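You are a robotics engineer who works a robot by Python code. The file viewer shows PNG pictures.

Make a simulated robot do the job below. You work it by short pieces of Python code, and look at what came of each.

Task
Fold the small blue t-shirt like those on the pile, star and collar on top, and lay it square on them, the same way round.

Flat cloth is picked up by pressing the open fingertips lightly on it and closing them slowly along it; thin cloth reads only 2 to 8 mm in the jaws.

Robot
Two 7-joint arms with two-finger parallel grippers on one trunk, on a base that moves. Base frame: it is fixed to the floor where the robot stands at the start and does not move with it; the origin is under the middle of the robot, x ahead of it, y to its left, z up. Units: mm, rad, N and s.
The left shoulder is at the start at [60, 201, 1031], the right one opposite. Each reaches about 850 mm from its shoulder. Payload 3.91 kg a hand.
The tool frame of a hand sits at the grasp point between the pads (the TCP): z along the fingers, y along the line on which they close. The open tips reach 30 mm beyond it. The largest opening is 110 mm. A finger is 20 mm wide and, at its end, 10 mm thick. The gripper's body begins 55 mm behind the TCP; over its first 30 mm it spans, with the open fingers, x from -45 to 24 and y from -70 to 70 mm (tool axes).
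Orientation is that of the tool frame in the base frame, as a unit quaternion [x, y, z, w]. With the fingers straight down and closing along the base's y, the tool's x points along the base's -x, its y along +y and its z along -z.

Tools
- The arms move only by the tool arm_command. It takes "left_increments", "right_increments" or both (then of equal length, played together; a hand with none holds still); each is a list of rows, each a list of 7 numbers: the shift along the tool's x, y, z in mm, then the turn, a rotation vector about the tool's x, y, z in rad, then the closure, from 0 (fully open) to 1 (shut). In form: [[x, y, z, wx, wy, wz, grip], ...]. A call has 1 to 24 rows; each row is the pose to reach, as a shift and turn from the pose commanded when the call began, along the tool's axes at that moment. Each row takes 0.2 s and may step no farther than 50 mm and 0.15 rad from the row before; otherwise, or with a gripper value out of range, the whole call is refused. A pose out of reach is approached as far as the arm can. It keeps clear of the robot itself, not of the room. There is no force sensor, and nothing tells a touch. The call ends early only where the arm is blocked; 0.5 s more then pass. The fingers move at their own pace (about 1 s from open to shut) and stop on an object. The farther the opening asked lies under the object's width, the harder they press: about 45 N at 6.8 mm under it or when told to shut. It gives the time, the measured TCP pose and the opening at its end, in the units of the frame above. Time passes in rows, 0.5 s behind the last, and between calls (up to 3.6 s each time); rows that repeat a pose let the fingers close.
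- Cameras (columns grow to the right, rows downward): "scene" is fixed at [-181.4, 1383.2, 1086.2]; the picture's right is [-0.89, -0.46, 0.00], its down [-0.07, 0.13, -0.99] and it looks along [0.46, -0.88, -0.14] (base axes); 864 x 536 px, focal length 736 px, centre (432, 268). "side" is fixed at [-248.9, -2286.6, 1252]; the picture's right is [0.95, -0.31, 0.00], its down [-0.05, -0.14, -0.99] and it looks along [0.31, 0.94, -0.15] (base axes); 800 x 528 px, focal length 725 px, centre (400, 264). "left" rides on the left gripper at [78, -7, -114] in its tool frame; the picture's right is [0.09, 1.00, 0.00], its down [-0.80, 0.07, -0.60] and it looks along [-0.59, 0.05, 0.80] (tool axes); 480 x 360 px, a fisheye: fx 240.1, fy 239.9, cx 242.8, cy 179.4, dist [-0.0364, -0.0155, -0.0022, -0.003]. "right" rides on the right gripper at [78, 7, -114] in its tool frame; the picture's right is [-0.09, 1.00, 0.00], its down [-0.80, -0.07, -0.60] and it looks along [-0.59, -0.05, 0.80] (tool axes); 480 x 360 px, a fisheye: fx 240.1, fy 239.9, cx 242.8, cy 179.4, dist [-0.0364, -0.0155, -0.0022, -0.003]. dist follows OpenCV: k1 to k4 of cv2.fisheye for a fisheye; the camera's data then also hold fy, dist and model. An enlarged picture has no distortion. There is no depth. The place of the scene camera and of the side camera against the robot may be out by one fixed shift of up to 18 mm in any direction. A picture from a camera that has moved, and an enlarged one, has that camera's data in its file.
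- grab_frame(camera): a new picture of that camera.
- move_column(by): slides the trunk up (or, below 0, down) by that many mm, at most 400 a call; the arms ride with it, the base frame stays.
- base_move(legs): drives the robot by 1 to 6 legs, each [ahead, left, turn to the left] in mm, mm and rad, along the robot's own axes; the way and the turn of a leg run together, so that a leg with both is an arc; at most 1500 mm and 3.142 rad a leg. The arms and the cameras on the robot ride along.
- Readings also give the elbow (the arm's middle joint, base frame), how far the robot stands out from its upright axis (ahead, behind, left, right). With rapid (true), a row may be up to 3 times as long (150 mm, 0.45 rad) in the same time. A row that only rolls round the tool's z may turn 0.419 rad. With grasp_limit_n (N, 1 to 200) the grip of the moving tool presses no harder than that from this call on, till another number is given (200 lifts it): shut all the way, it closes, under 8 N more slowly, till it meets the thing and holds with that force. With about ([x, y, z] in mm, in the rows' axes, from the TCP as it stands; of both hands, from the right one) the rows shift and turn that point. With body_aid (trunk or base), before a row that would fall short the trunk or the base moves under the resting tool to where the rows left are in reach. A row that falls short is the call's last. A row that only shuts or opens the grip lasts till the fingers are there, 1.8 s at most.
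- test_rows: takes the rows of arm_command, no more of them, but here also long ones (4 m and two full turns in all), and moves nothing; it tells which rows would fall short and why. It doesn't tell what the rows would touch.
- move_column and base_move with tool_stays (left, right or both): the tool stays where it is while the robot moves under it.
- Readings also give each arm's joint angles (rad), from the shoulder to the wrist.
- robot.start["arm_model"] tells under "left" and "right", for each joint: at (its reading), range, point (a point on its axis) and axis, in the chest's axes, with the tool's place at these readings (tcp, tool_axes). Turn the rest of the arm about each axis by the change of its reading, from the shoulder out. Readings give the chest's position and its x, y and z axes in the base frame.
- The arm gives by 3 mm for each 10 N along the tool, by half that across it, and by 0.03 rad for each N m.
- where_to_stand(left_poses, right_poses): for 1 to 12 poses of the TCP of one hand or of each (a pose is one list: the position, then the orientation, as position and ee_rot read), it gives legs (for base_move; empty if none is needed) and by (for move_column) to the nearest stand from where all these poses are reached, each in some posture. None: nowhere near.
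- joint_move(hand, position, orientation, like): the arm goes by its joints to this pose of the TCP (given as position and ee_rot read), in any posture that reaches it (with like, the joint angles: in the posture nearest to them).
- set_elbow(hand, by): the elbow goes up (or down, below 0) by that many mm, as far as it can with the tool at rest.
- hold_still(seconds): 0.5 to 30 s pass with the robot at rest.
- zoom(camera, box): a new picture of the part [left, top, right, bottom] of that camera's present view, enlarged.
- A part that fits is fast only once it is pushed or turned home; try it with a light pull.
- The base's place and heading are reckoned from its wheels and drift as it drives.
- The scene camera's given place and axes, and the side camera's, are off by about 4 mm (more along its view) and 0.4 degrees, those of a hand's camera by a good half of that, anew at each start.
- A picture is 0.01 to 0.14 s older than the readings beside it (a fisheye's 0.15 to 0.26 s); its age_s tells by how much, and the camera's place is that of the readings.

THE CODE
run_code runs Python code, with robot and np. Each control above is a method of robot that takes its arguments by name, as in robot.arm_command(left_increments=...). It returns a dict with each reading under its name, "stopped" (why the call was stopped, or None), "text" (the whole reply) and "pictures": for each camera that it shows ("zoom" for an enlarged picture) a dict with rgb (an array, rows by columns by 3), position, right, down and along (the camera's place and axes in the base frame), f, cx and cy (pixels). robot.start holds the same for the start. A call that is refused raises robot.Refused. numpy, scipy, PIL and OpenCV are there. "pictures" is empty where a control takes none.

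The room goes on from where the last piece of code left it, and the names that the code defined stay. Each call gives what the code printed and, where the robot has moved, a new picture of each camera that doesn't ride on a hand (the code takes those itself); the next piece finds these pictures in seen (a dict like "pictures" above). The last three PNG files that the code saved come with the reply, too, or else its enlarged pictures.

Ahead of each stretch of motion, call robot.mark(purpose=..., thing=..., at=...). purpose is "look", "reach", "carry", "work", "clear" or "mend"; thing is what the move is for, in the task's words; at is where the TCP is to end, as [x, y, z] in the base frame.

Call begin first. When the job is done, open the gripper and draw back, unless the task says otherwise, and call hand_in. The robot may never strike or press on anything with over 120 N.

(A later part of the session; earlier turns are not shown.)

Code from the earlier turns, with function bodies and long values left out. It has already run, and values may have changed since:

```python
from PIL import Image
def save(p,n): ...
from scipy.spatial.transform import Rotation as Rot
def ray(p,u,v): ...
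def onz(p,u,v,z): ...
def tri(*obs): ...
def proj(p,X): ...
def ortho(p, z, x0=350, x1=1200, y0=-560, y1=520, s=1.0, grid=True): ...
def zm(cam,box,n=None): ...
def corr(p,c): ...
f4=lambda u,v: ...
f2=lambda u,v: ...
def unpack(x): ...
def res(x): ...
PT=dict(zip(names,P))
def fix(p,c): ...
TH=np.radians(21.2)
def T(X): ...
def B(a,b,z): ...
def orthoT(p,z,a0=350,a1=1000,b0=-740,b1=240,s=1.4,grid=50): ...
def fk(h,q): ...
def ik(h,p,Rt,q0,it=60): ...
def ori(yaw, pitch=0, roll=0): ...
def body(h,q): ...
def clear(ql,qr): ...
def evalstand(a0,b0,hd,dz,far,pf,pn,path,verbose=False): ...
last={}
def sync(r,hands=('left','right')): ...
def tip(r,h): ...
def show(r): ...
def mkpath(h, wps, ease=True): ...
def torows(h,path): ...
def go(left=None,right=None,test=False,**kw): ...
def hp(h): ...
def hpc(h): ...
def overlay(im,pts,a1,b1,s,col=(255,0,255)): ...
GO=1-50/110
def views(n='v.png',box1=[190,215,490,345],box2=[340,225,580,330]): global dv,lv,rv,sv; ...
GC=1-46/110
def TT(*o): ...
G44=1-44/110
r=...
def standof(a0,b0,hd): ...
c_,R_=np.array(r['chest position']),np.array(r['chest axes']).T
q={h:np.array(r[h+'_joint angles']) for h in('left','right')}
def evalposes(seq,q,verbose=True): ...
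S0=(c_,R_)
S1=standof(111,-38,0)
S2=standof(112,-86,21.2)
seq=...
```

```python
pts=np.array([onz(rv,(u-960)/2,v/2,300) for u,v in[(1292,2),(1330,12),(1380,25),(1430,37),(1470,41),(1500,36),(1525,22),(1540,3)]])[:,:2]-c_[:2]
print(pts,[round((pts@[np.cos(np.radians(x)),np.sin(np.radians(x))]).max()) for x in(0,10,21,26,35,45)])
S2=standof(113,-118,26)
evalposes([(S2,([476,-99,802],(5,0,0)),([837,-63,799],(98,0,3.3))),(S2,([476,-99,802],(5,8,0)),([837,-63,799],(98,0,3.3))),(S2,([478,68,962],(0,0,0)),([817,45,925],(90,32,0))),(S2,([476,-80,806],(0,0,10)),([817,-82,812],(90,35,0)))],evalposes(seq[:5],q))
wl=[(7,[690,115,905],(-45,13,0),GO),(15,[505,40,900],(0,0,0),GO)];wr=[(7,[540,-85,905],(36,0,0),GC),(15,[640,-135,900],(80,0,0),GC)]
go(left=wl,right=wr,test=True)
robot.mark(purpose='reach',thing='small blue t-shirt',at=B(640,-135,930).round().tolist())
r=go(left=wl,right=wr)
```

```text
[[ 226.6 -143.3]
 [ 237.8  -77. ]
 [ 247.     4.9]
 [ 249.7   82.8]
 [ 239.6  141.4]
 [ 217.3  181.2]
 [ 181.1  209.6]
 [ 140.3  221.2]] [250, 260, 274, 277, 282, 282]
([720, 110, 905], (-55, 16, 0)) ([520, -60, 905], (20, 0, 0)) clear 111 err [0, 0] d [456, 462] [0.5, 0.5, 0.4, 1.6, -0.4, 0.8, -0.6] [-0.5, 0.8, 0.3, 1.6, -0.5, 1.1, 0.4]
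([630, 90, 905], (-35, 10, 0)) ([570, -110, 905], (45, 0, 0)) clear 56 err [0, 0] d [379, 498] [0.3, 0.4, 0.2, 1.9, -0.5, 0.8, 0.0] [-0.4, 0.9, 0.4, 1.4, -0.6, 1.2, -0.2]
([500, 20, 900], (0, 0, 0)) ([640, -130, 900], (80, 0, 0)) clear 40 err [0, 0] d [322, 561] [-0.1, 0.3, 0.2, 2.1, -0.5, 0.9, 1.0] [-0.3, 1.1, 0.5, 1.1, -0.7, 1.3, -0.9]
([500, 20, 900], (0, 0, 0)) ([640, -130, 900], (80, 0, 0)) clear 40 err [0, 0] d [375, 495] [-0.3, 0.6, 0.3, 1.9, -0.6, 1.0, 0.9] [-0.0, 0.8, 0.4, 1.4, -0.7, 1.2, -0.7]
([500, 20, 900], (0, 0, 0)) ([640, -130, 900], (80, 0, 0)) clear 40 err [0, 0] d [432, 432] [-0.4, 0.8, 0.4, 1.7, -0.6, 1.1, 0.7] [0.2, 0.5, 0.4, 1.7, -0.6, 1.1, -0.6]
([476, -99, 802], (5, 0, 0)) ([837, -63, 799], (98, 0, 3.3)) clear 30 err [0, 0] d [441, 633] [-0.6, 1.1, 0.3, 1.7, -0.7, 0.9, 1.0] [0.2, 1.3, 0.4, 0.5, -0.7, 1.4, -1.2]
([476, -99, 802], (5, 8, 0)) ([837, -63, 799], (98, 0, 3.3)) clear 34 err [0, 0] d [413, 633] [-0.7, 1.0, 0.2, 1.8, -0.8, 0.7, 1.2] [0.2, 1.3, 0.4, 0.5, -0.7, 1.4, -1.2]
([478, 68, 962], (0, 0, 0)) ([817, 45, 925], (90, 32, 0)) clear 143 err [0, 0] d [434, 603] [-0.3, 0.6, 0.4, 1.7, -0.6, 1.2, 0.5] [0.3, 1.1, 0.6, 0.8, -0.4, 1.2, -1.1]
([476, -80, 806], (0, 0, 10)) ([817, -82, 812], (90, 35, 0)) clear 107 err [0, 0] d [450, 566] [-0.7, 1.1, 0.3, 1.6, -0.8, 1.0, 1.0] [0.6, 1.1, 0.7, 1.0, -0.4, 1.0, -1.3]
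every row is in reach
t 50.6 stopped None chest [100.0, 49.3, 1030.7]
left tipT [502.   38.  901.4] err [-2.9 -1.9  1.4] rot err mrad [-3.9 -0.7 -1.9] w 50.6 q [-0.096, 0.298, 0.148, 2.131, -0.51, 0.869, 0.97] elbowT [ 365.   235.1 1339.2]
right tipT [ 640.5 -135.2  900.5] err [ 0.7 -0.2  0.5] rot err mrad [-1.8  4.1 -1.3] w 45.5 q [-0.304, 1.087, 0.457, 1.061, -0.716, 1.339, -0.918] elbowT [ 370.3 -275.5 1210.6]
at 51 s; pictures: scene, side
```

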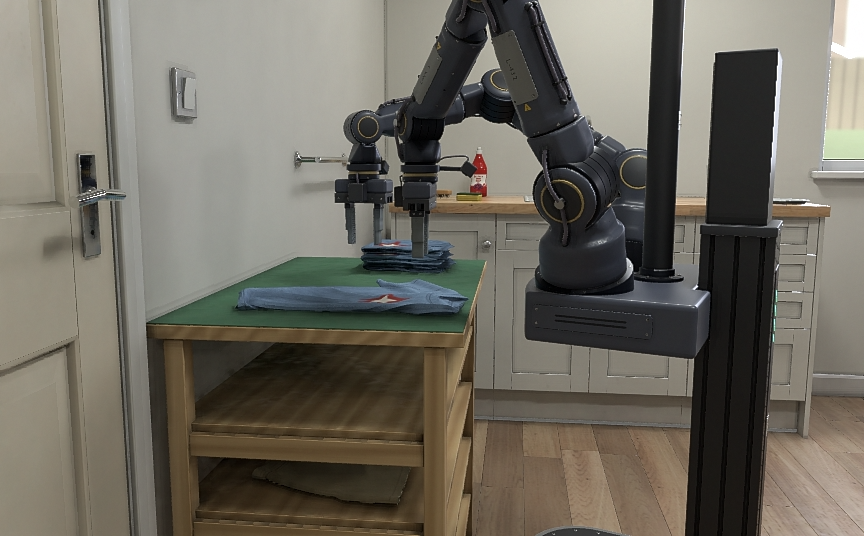

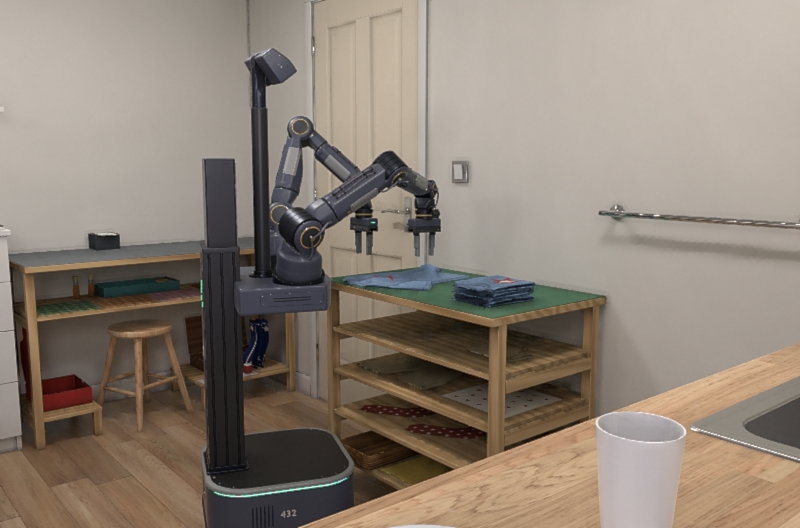

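```python
def legto(a0,b0,hd):
    r=last['r'];c=np.array(r['chest position']);ax=np.array(r['chest axes'])[0];h0=np.arctan2(ax[1],ax[0])
    d=(B(a0,b0,0)-c)[:2];d=np.array([[np.cos(h0),np.sin(h0)],[-np.sin(h0),np.cos(h0)]])@d
    th=TH+np.radians(hd)-h0
    if abs(th)>1e-4:
        Vm=np.array([[np.sin(th),-(1-np.cos(th))],[1-np.cos(th),np.sin(th)]])/th;d=np.linalg.solve(Vm,d)
    return [float(d[0]),float(d[1]),float(th)]
leg=legto(112,-118,26);print(leg)
r=robot.base_move(legs=[leg],tool_stays='both');sync(r);show(r);print(r['text'])
print(T(r['chest position']))
views()
fe=[T(PT[n]) for n in('NL','NR','FL','FR')]
overlay(orthoT(lv,799,380,960,-450,230,1.6),fe,960,230,1.6).save('o1.png')
overlay(orthoT(rv,799,380,960,-450,230,1.6),fe,960,230,1.6).save('o2.png')
```

```text
[-4.533812352869542, -131.4140024706952, 0.8238954069409903]
t 57.8 stopped None chest [147.5, -70.5, 1031.1]
left tipT [503.1  38.7 900.3] err [0. 0. 0.] rot err mrad [0. 0. 0.] w 50.6 q [-0.356, 0.78, 0.377, 1.648, -0.62, 1.08, 0.599] elbowT [ 270.8  188.6 1284. ]
right tipT [ 640.7 -133.9  902.2] err [0. 0. 0.] rot err mrad [0. 0. 0.] w 45.5 q [0.255, 0.497, 0.316, 1.721, -0.586, 1.04, -0.59] elbowT [ 455.4 -330.1 1294.6]
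time_s: 57.8
left_position: [455.2, 218.0, 930.3]
left_ee_rot: [-0.188, 0.982, 0.001, -0.002]
left_width: 50.6
left_joint angles: [-0.356, 0.78, 0.377, 1.648, -0.62, 1.08, 0.599]
left_elbow: [184.3, 273.8, 1284.0]
right_position: [645.9, 106.9, 932.2]
right_ee_rot: [0.775, -0.632, -0.001, 0.002]
right_width: 45.5
right_joint angles: [0.255, 0.497, 0.316, 1.721, -0.586, 1.04, -0.59]
right_elbow: [544.0, -143.1, 1294.6]
trunk travel left (down, up): [-475.0, 115.0]
robot x, y, heading: [148.0, -71.0, 0.835]
stands out: [529.0, 287.0, 291.0, 415.0]
chest position: [147.5, -70.5, 1031.1]
chest axes: [[0.6754, 0.7374, -0.002], [-0.7374, 0.6754, 0.0007], [0.0019, 0.001, 1.0]]
[ 112.  -119.1 1031.1]
at 58 s; pictures: scene, side, v.png, o1.png, o2.png
```

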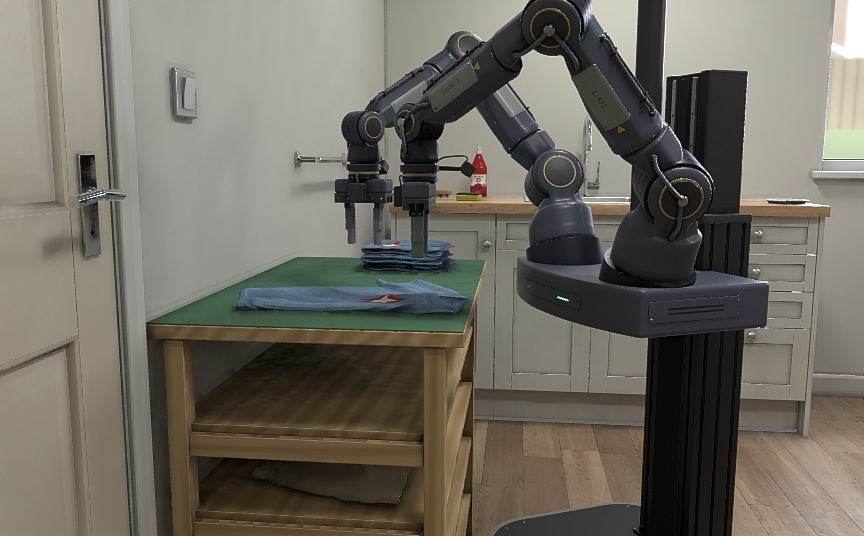

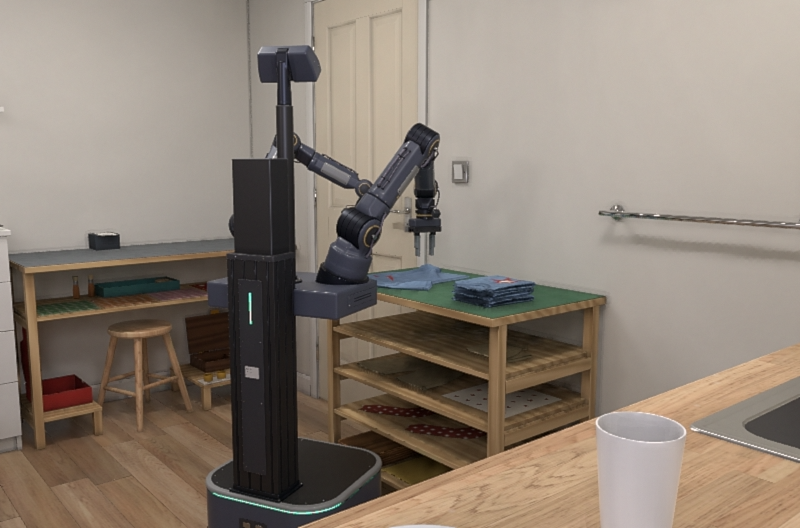

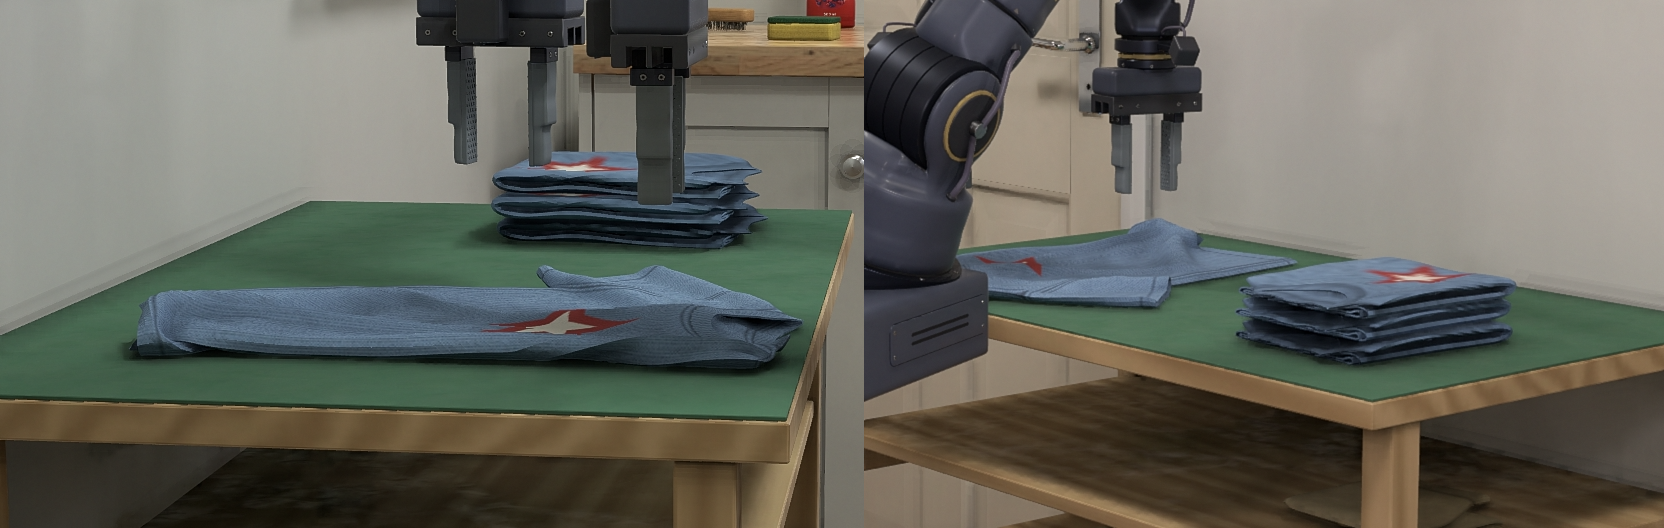

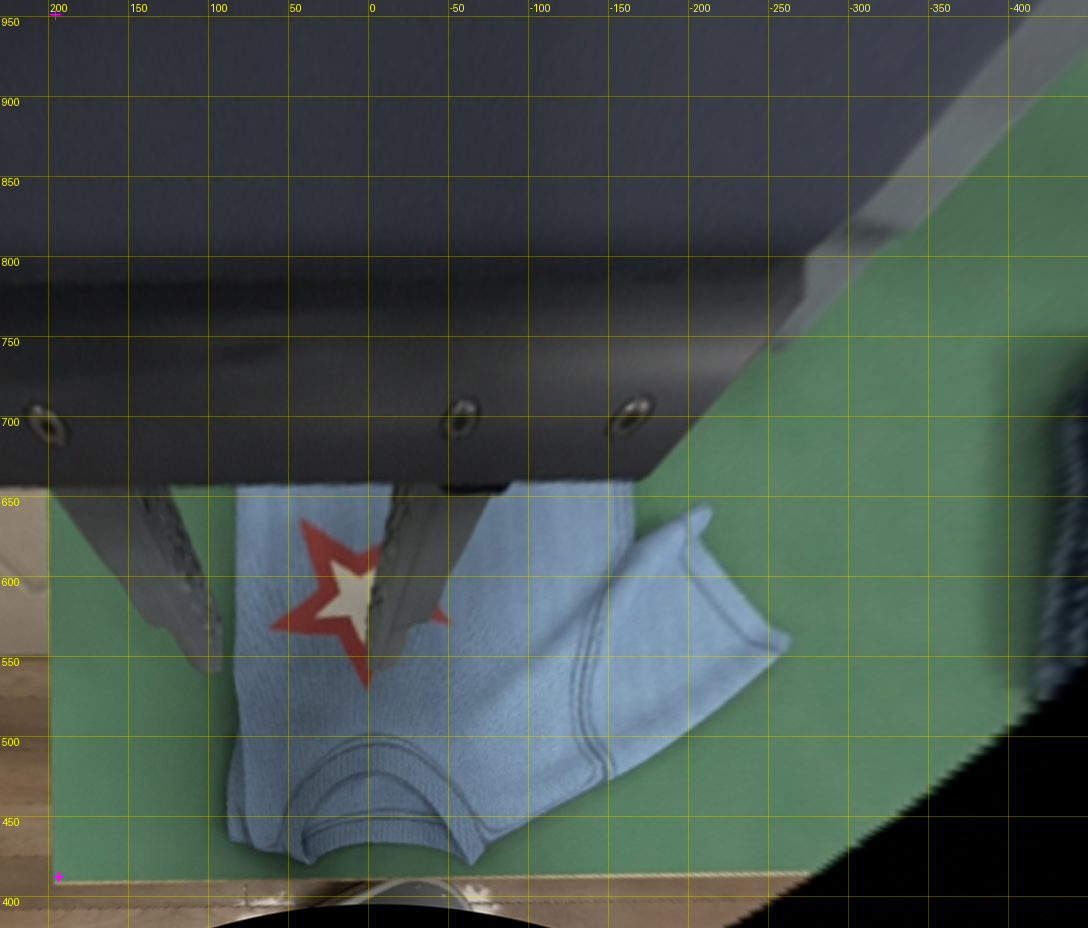

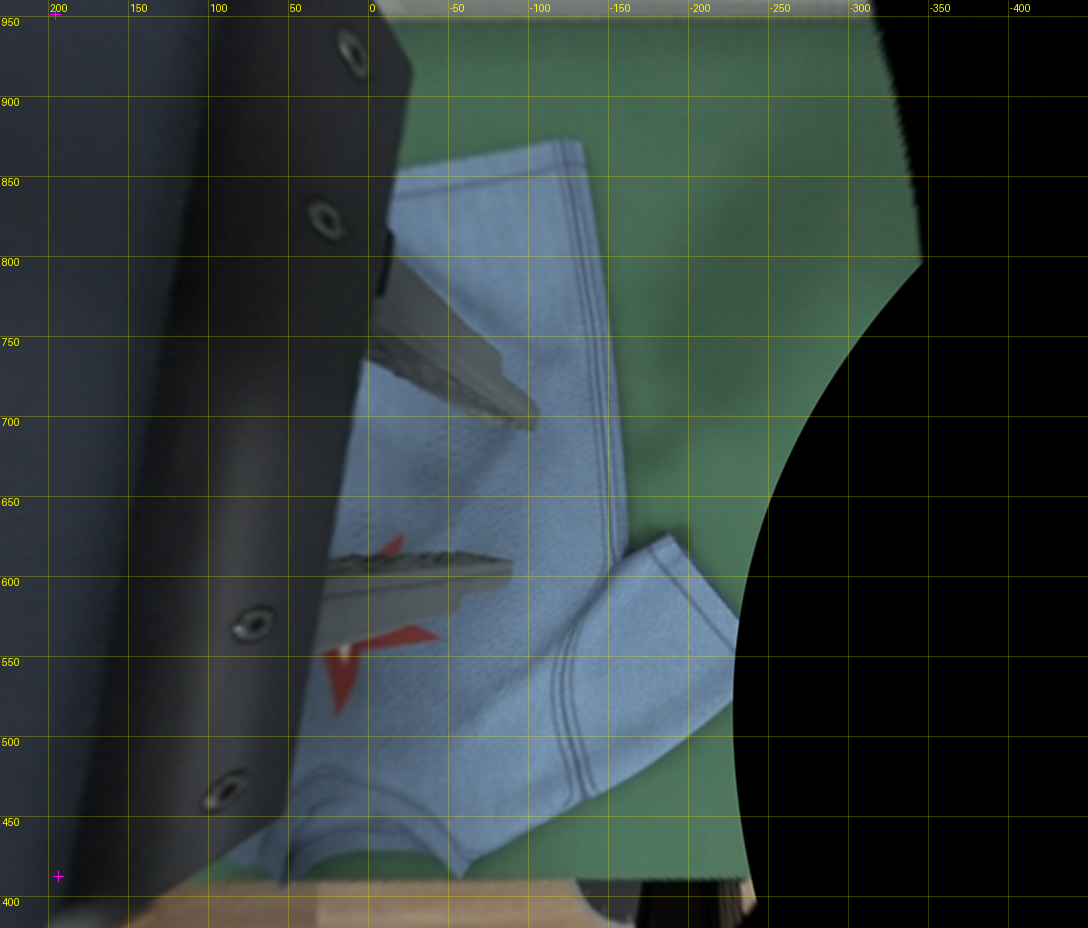

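```python
wl=[(10,[477,-98,835],(5,0,0),GO)];wr=[(10,[832,-62,848],(98,0,0),GC)]
go(left=wl,right=wr,test=True)
robot.mark(purpose='reach',thing='small blue t-shirt',at=B(832,-62,878).round().tolist())
r=go(left=wl,right=wr)
views()
orthoT(rv,802.5,740,930,-190,60,5,10).save('o1.png')
orthoT(lv,804,400,600,-240,40,4,10).save('o2.png')
Image.fromarray(np.hstack([lv['rgb'],rv['rgb']])).resize((1920,720),Image.LANCZOS).save('hands.png')
```

```text
every row is in reach
t 61.0 stopped None chest [148.0, -70.3, 1031.1]
left tipT [474.9 -99.1 835.2] err [-2.  -1.1  0.2] rot err mrad [-0.9  3.9 -5.6] w 50.6 q [-0.663, 1.004, 0.319, 1.644, -0.634, 0.92, 0.991] elbowT [ 321.3   94.9 1262.5]
right tipT [832.8 -62.7 846.8] err [ 0.8 -0.8 -1.2] rot err mrad [ 3.7  2.4 -2.2] w 45.5 q [0.169, 1.155, 0.316, 0.648, -0.649, 1.382, -1.155] elbowT [ 569.8 -223.5 1142. ]
at 61 s; pictures: scene, side, o1.png, o2.png, hands.png
```

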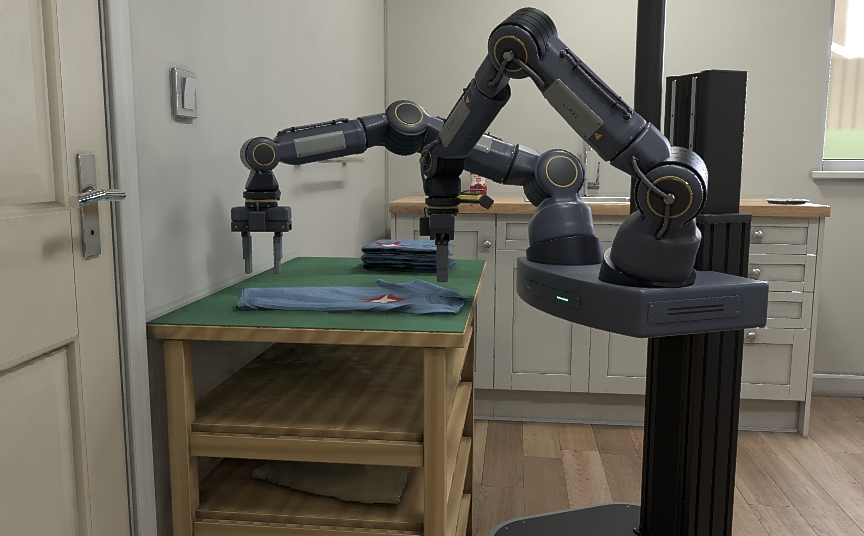

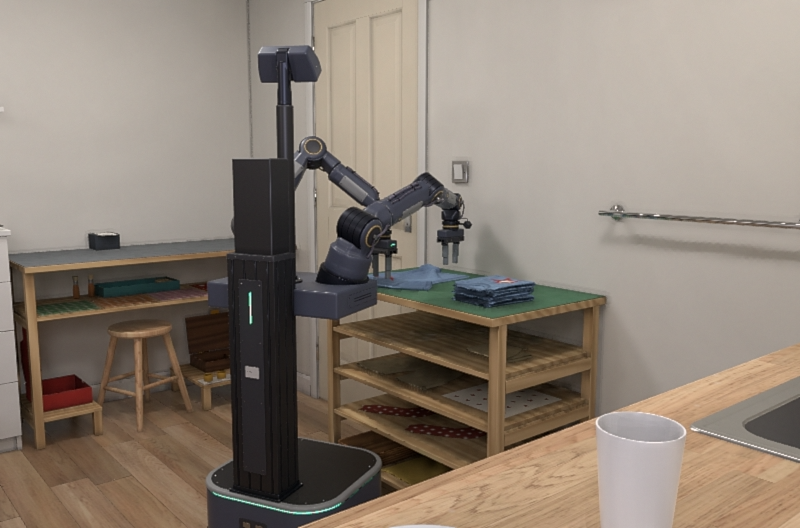

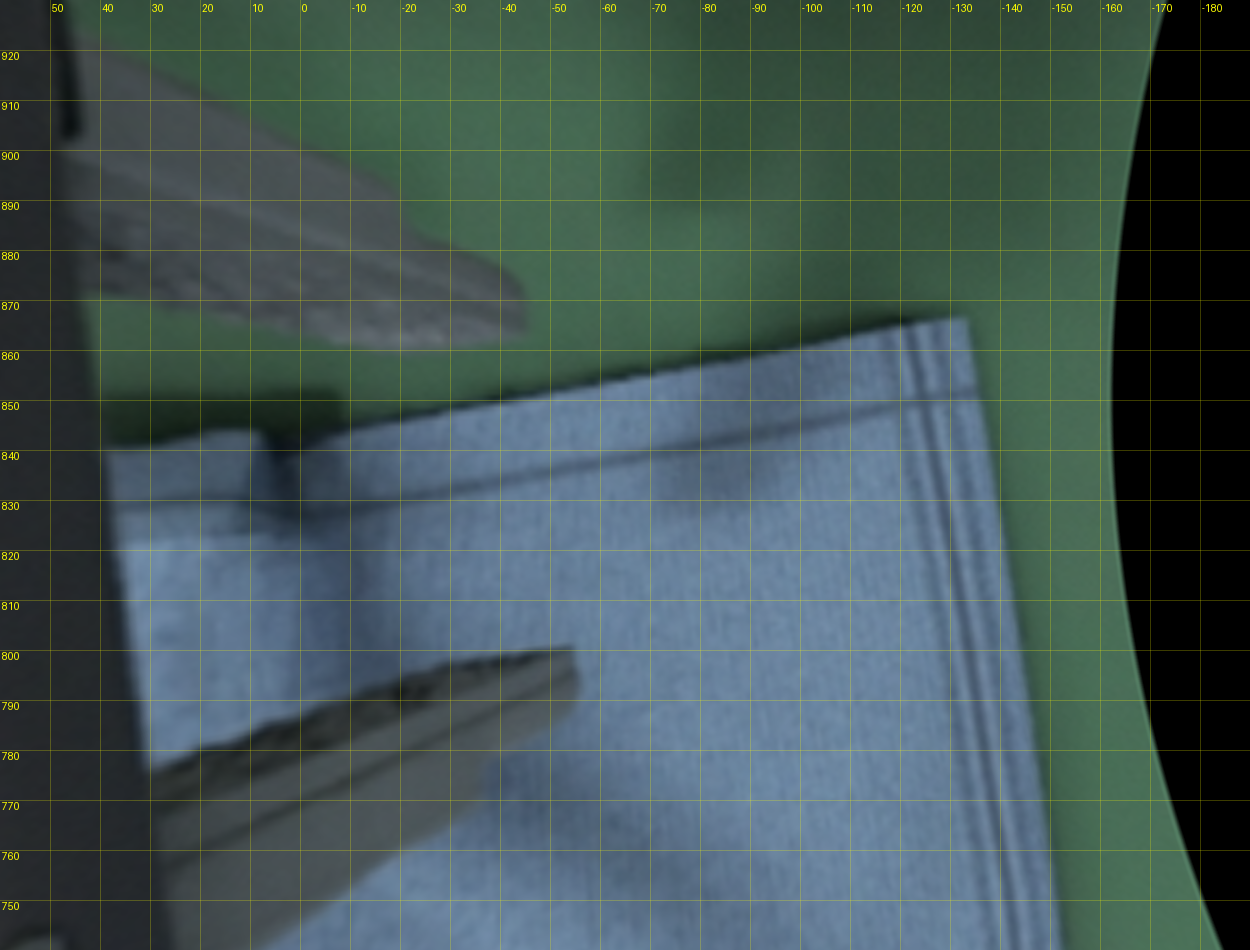

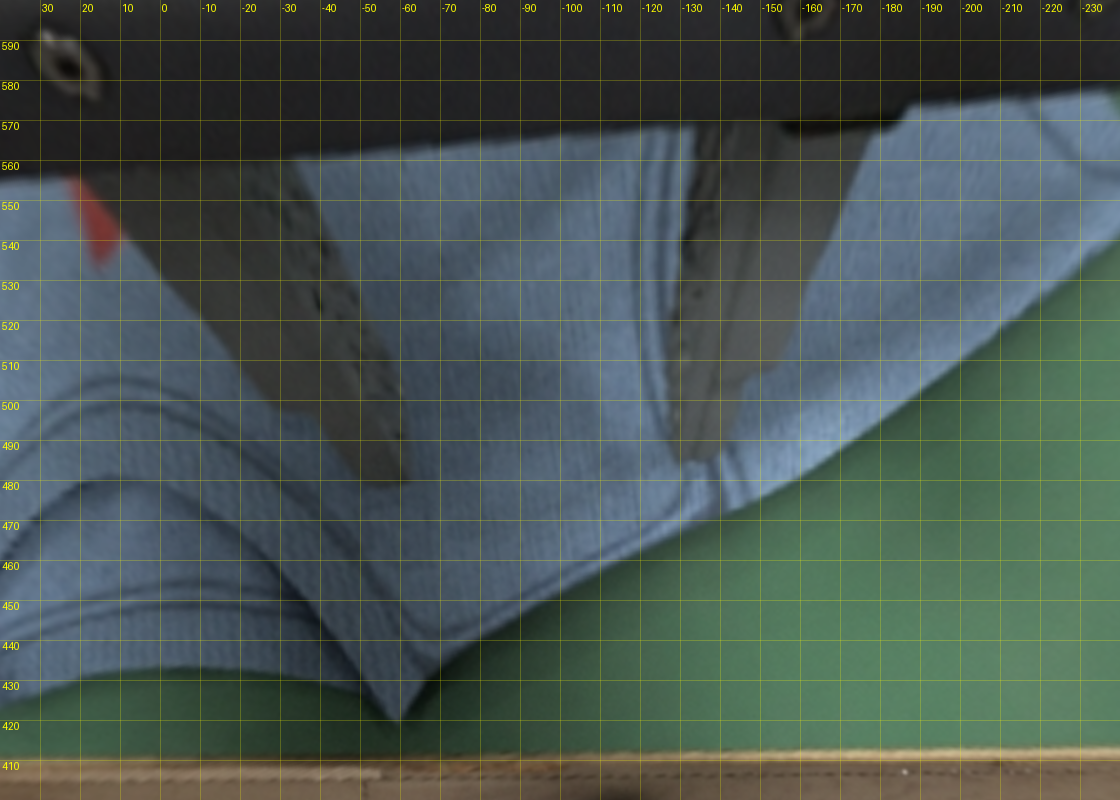

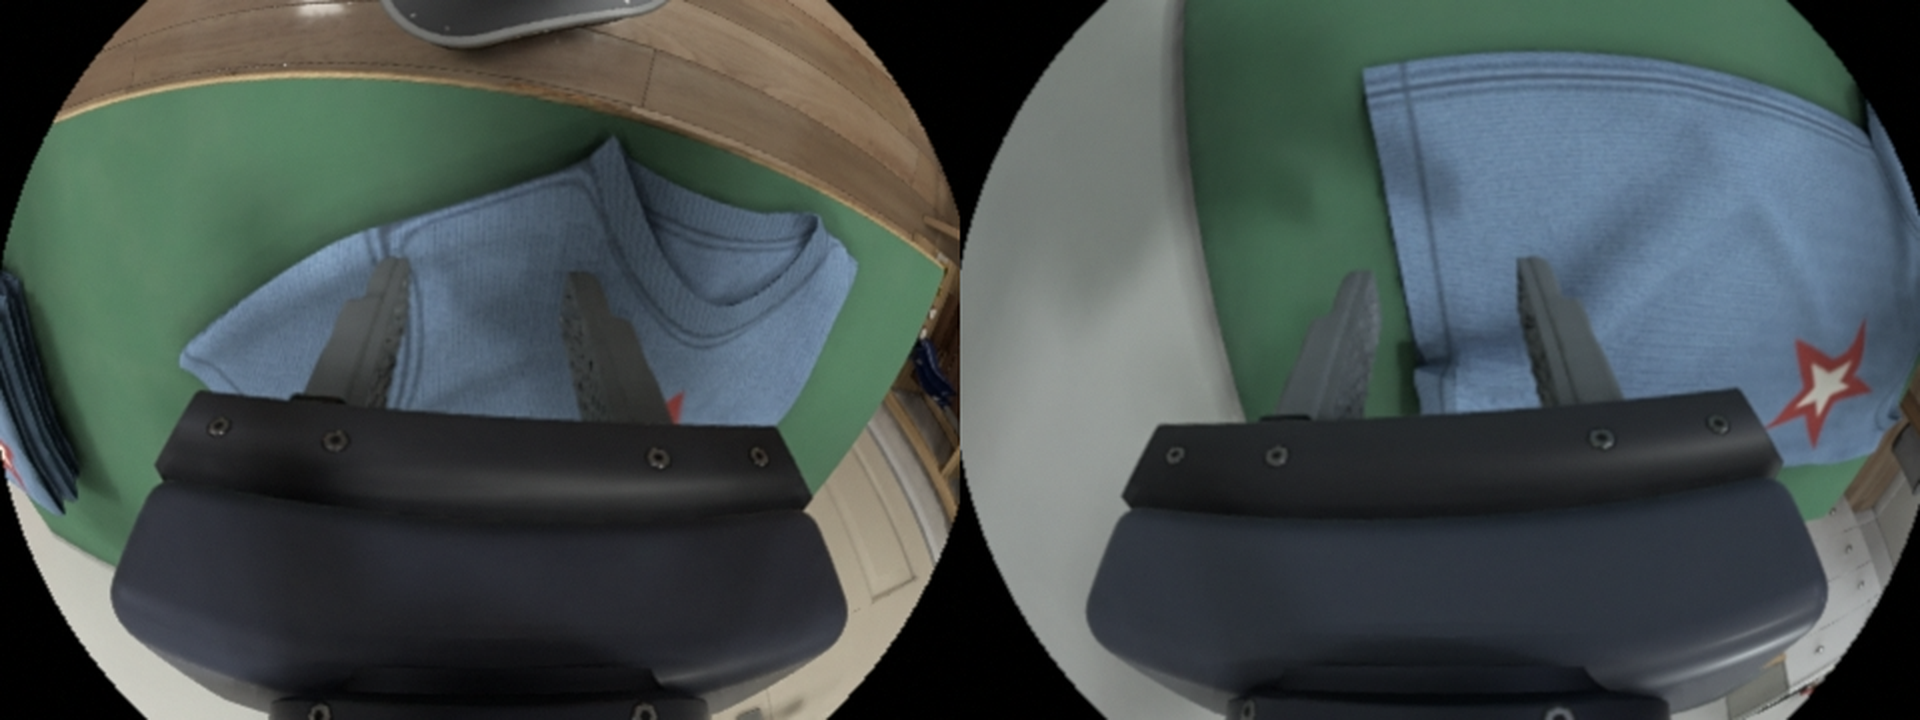

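```python
wl=[(7,[479,-94.5,799.3],(6,0,0),GO)];wr=[(7,[833,-59.6,799.7],(100,0,3.3),GC)]
go(left=wl,right=wr,test=True)
robot.mark(purpose='reach',thing='small blue t-shirt',at=B(834,-60,831).round().tolist())
r=go(left=wl,right=wr)
views()
```

```text
every row is in reach
t 63.0 stopped None chest [147.4, -70.8, 1030.9]
left tipT [477.7 -94.5 801.7] err [-1.4  0.1  2.4] rot err mrad [-2.9 -4.8 -4.2] w 49.3 q [-0.646, 1.065, 0.293, 1.656, -0.682, 0.84, 1.03] elbowT [ 336.7   89.3 1243.7]
right tipT [832.7 -60.3 802.6] err [-0.5 -0.7  2.9] rot err mrad [ 4.2 -5.  -3.1] w 45.5 q [0.175, 1.279, 0.311, 0.529, -0.644, 1.41, -1.229] elbowT [ 574.  -207.7 1101.6]
at 63 s; pictures: scene, side, hands.png, v.png
```

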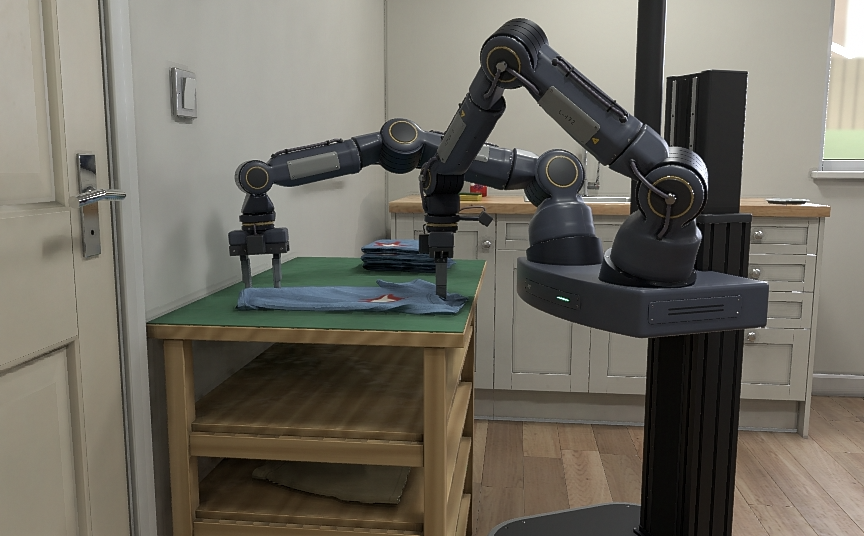

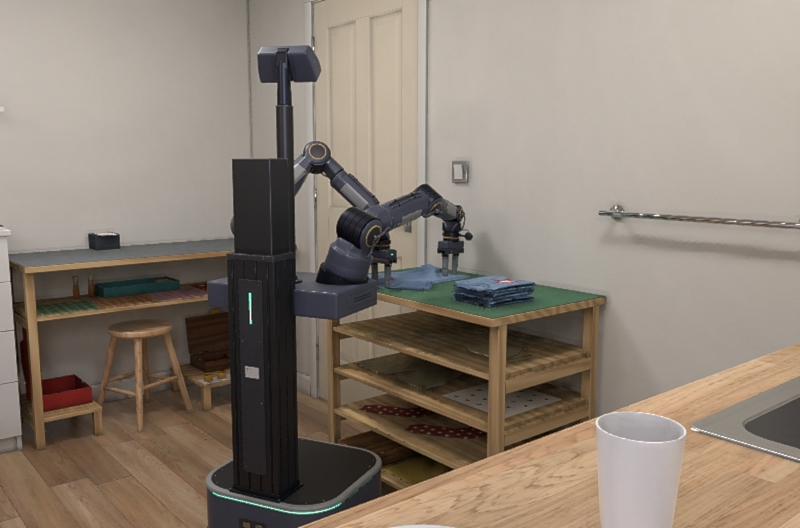

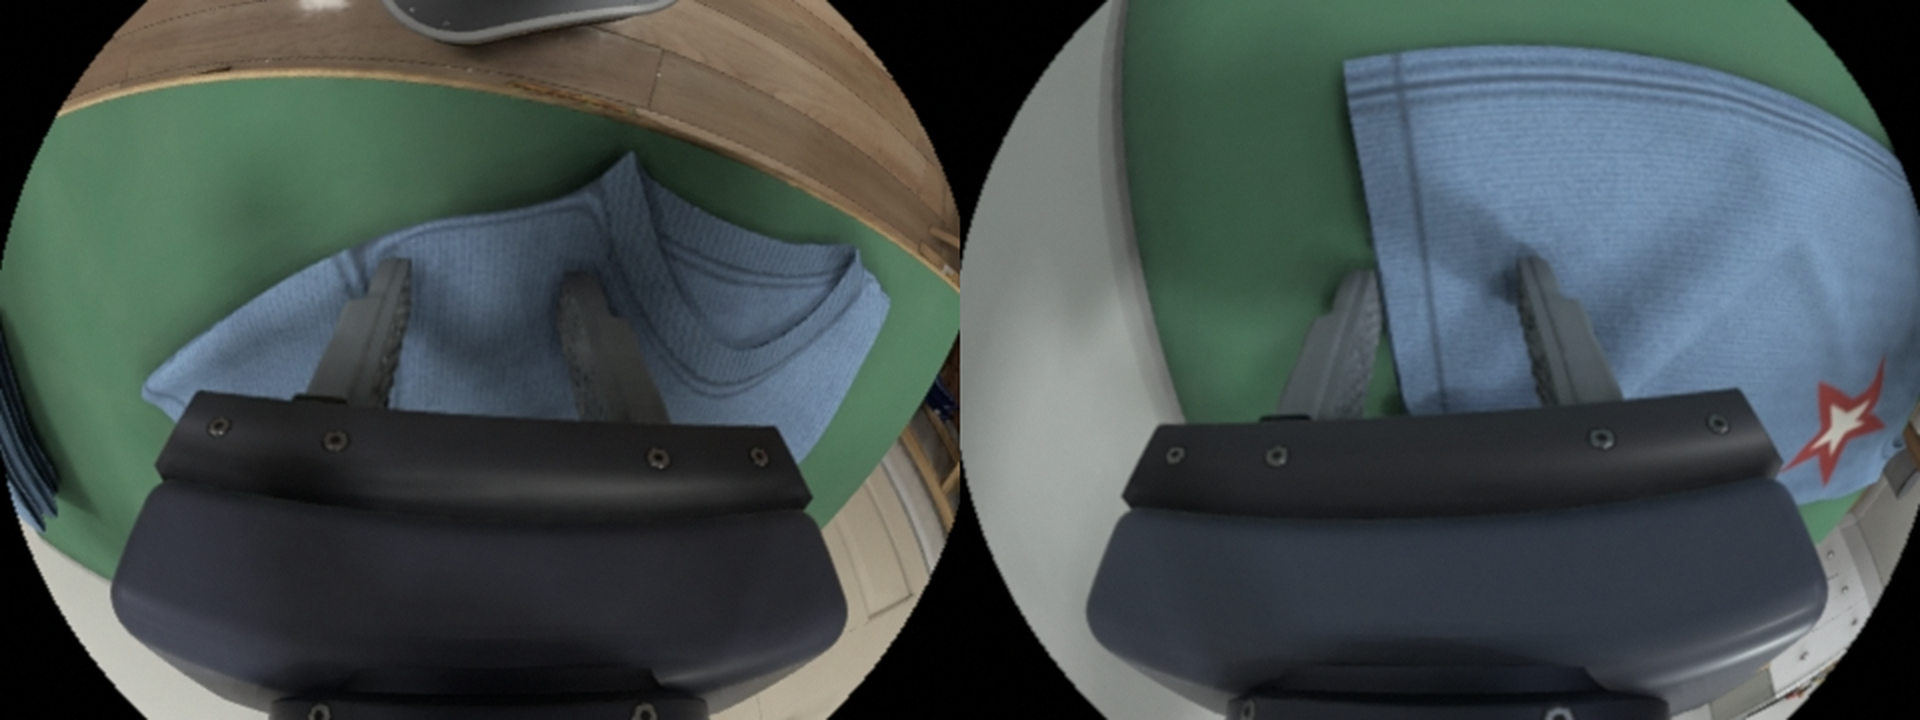

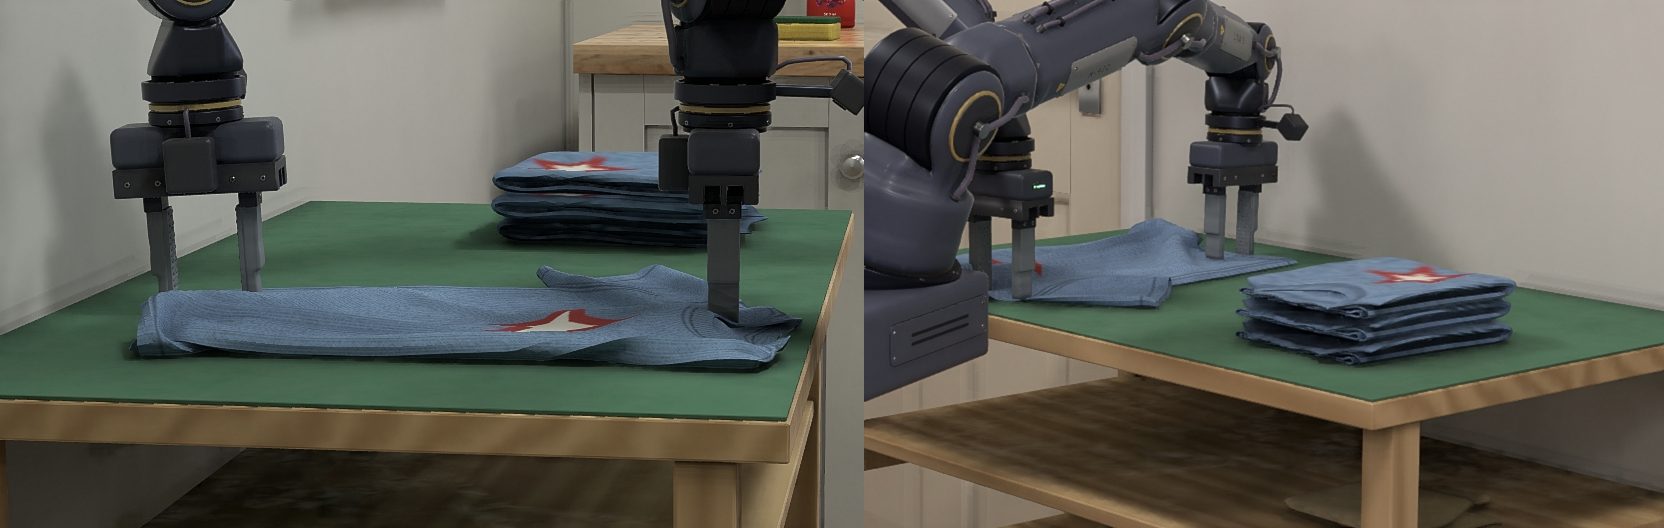

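```python
robot.mark(purpose='work',thing='small blue t-shirt',at=B(816,-63,831).round().tolist())
d=np.array([np.cos(np.radians(10)),np.sin(np.radians(10))])
def rp(k,z): return [833-k*d[0],-59.6-k*d[1],z]
wr=[(1,rp(0,800),(100,0,4.5),GC),(6,rp(10,799.9),(100,0,6),1-26/110),(11,rp(19.5,799.7),(100,0,7.5),1-7/110),(13,rp(20,800),(100,0,7.5),1)]
wl=[(1,[479,-94.5,798.8],(6,0,0),GO),(11,[477.8,-84,798.6],(6,0,0),1-6/110),(13,[477.8,-84,799],(6,0,0),1)]
go(left=wl,right=wr,test=True)
r=go(left=wl,right=wr)
views()
```

```text
every row is in reach
t 66.7 stopped None chest [147.7, -70.8, 1030.8]
left tipT [476.6 -84.2 802.5] err [-1.1 -0.1  3.5] rot err mrad [-5.8 -1.4 -6.6] w 3.6 q [-0.625, 1.051, 0.29, 1.672, -0.681, 0.834, 1.012] elbowT [ 334.3   99.5 1245.3]
right tipT [815.6 -62.7 803.1] err [2.1 0.3 3.2] rot err mrad [ 4.  -5.  -2.4] w 2.9 q [0.176, 1.279, 0.314, 0.534, -0.623, 1.477, -1.229] elbowT [ 574.  -208.6 1100.6]
at 67 s; pictures: scene, side, hands.png, v.png
```

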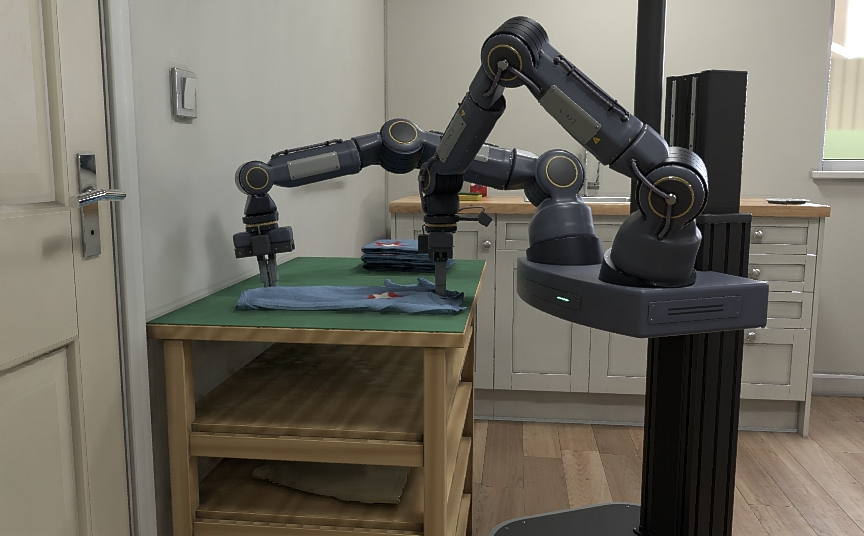

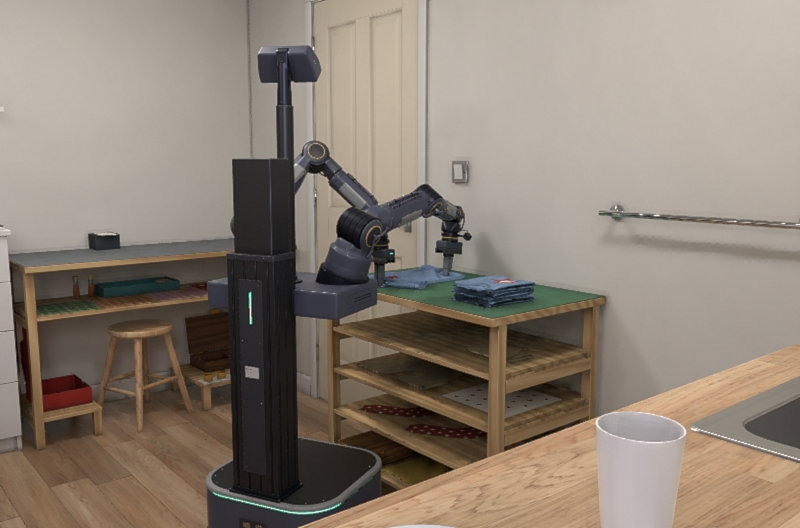

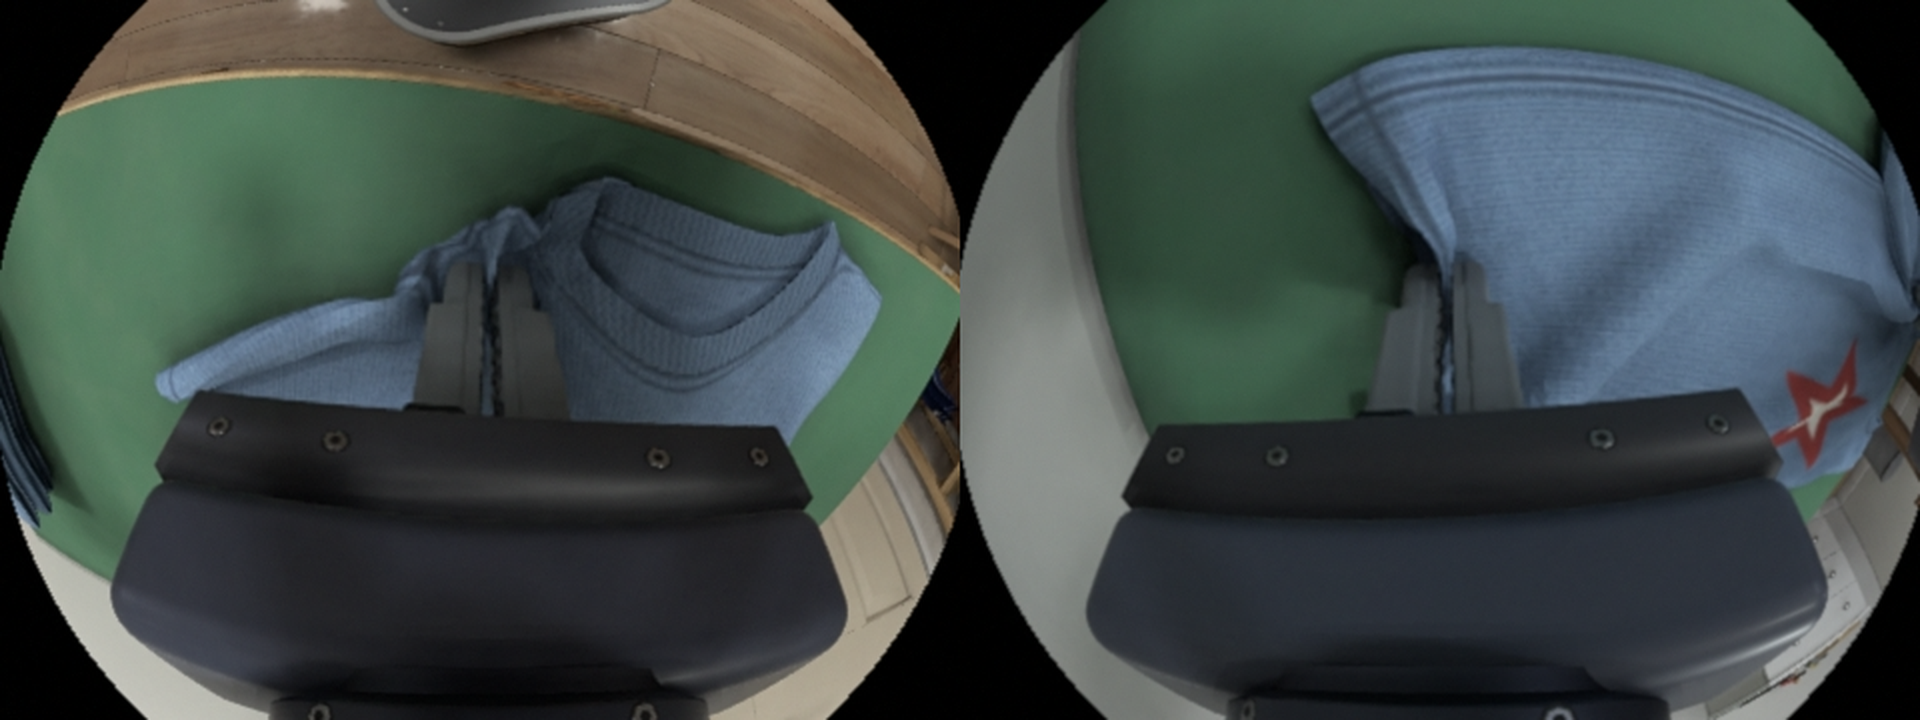

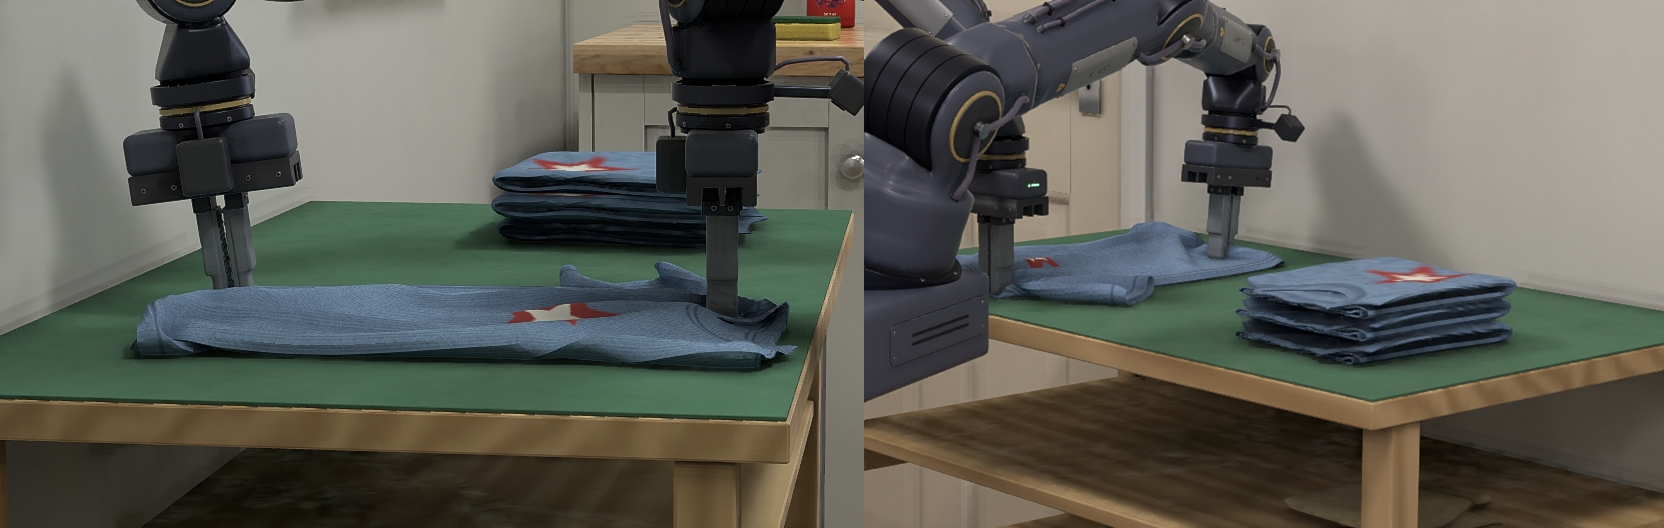

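```python
robot.mark(purpose='work',thing='small blue t-shirt',at=B(817,-15,915).round().tolist())
wl=[(4,[473,-70,850],(4,0,0),1),(9,[468,-22,912],(2,0,0),1)]
wr=[(4,[815,-52,842],(97,6,3),1),(9,[816,-14,888],(93,20,0),1)]
go(left=wl,right=wr,test=True)
r=go(left=wl,right=wr)
views(box1=[190,190,490,345],box2=[340,215,580,330])
```

```text
every row is in reach
t 69.3 stopped None chest [147.9, -70.3, 1031.2]
left tipT [467.7 -20.5 912.5] err [-0.3  1.5  0.5] rot err mrad [0. 0. 4.] w 3.7 q [-0.501, 0.747, 0.38, 1.731, -0.574, 1.056, 0.775] elbowT [ 262.5  161.8 1301.4]
right tipT [815.8 -13.  886.6] err [-0.3  1.  -1.4] rot err mrad [ 0.1 -1.6 -3.1] w 2.9 q [0.281, 1.044, 0.496, 0.813, -0.476, 1.225, -1.094] elbowT [ 563.7 -268.7 1163.8]
at 70 s; pictures: scene, side, hands.png, v.png
```

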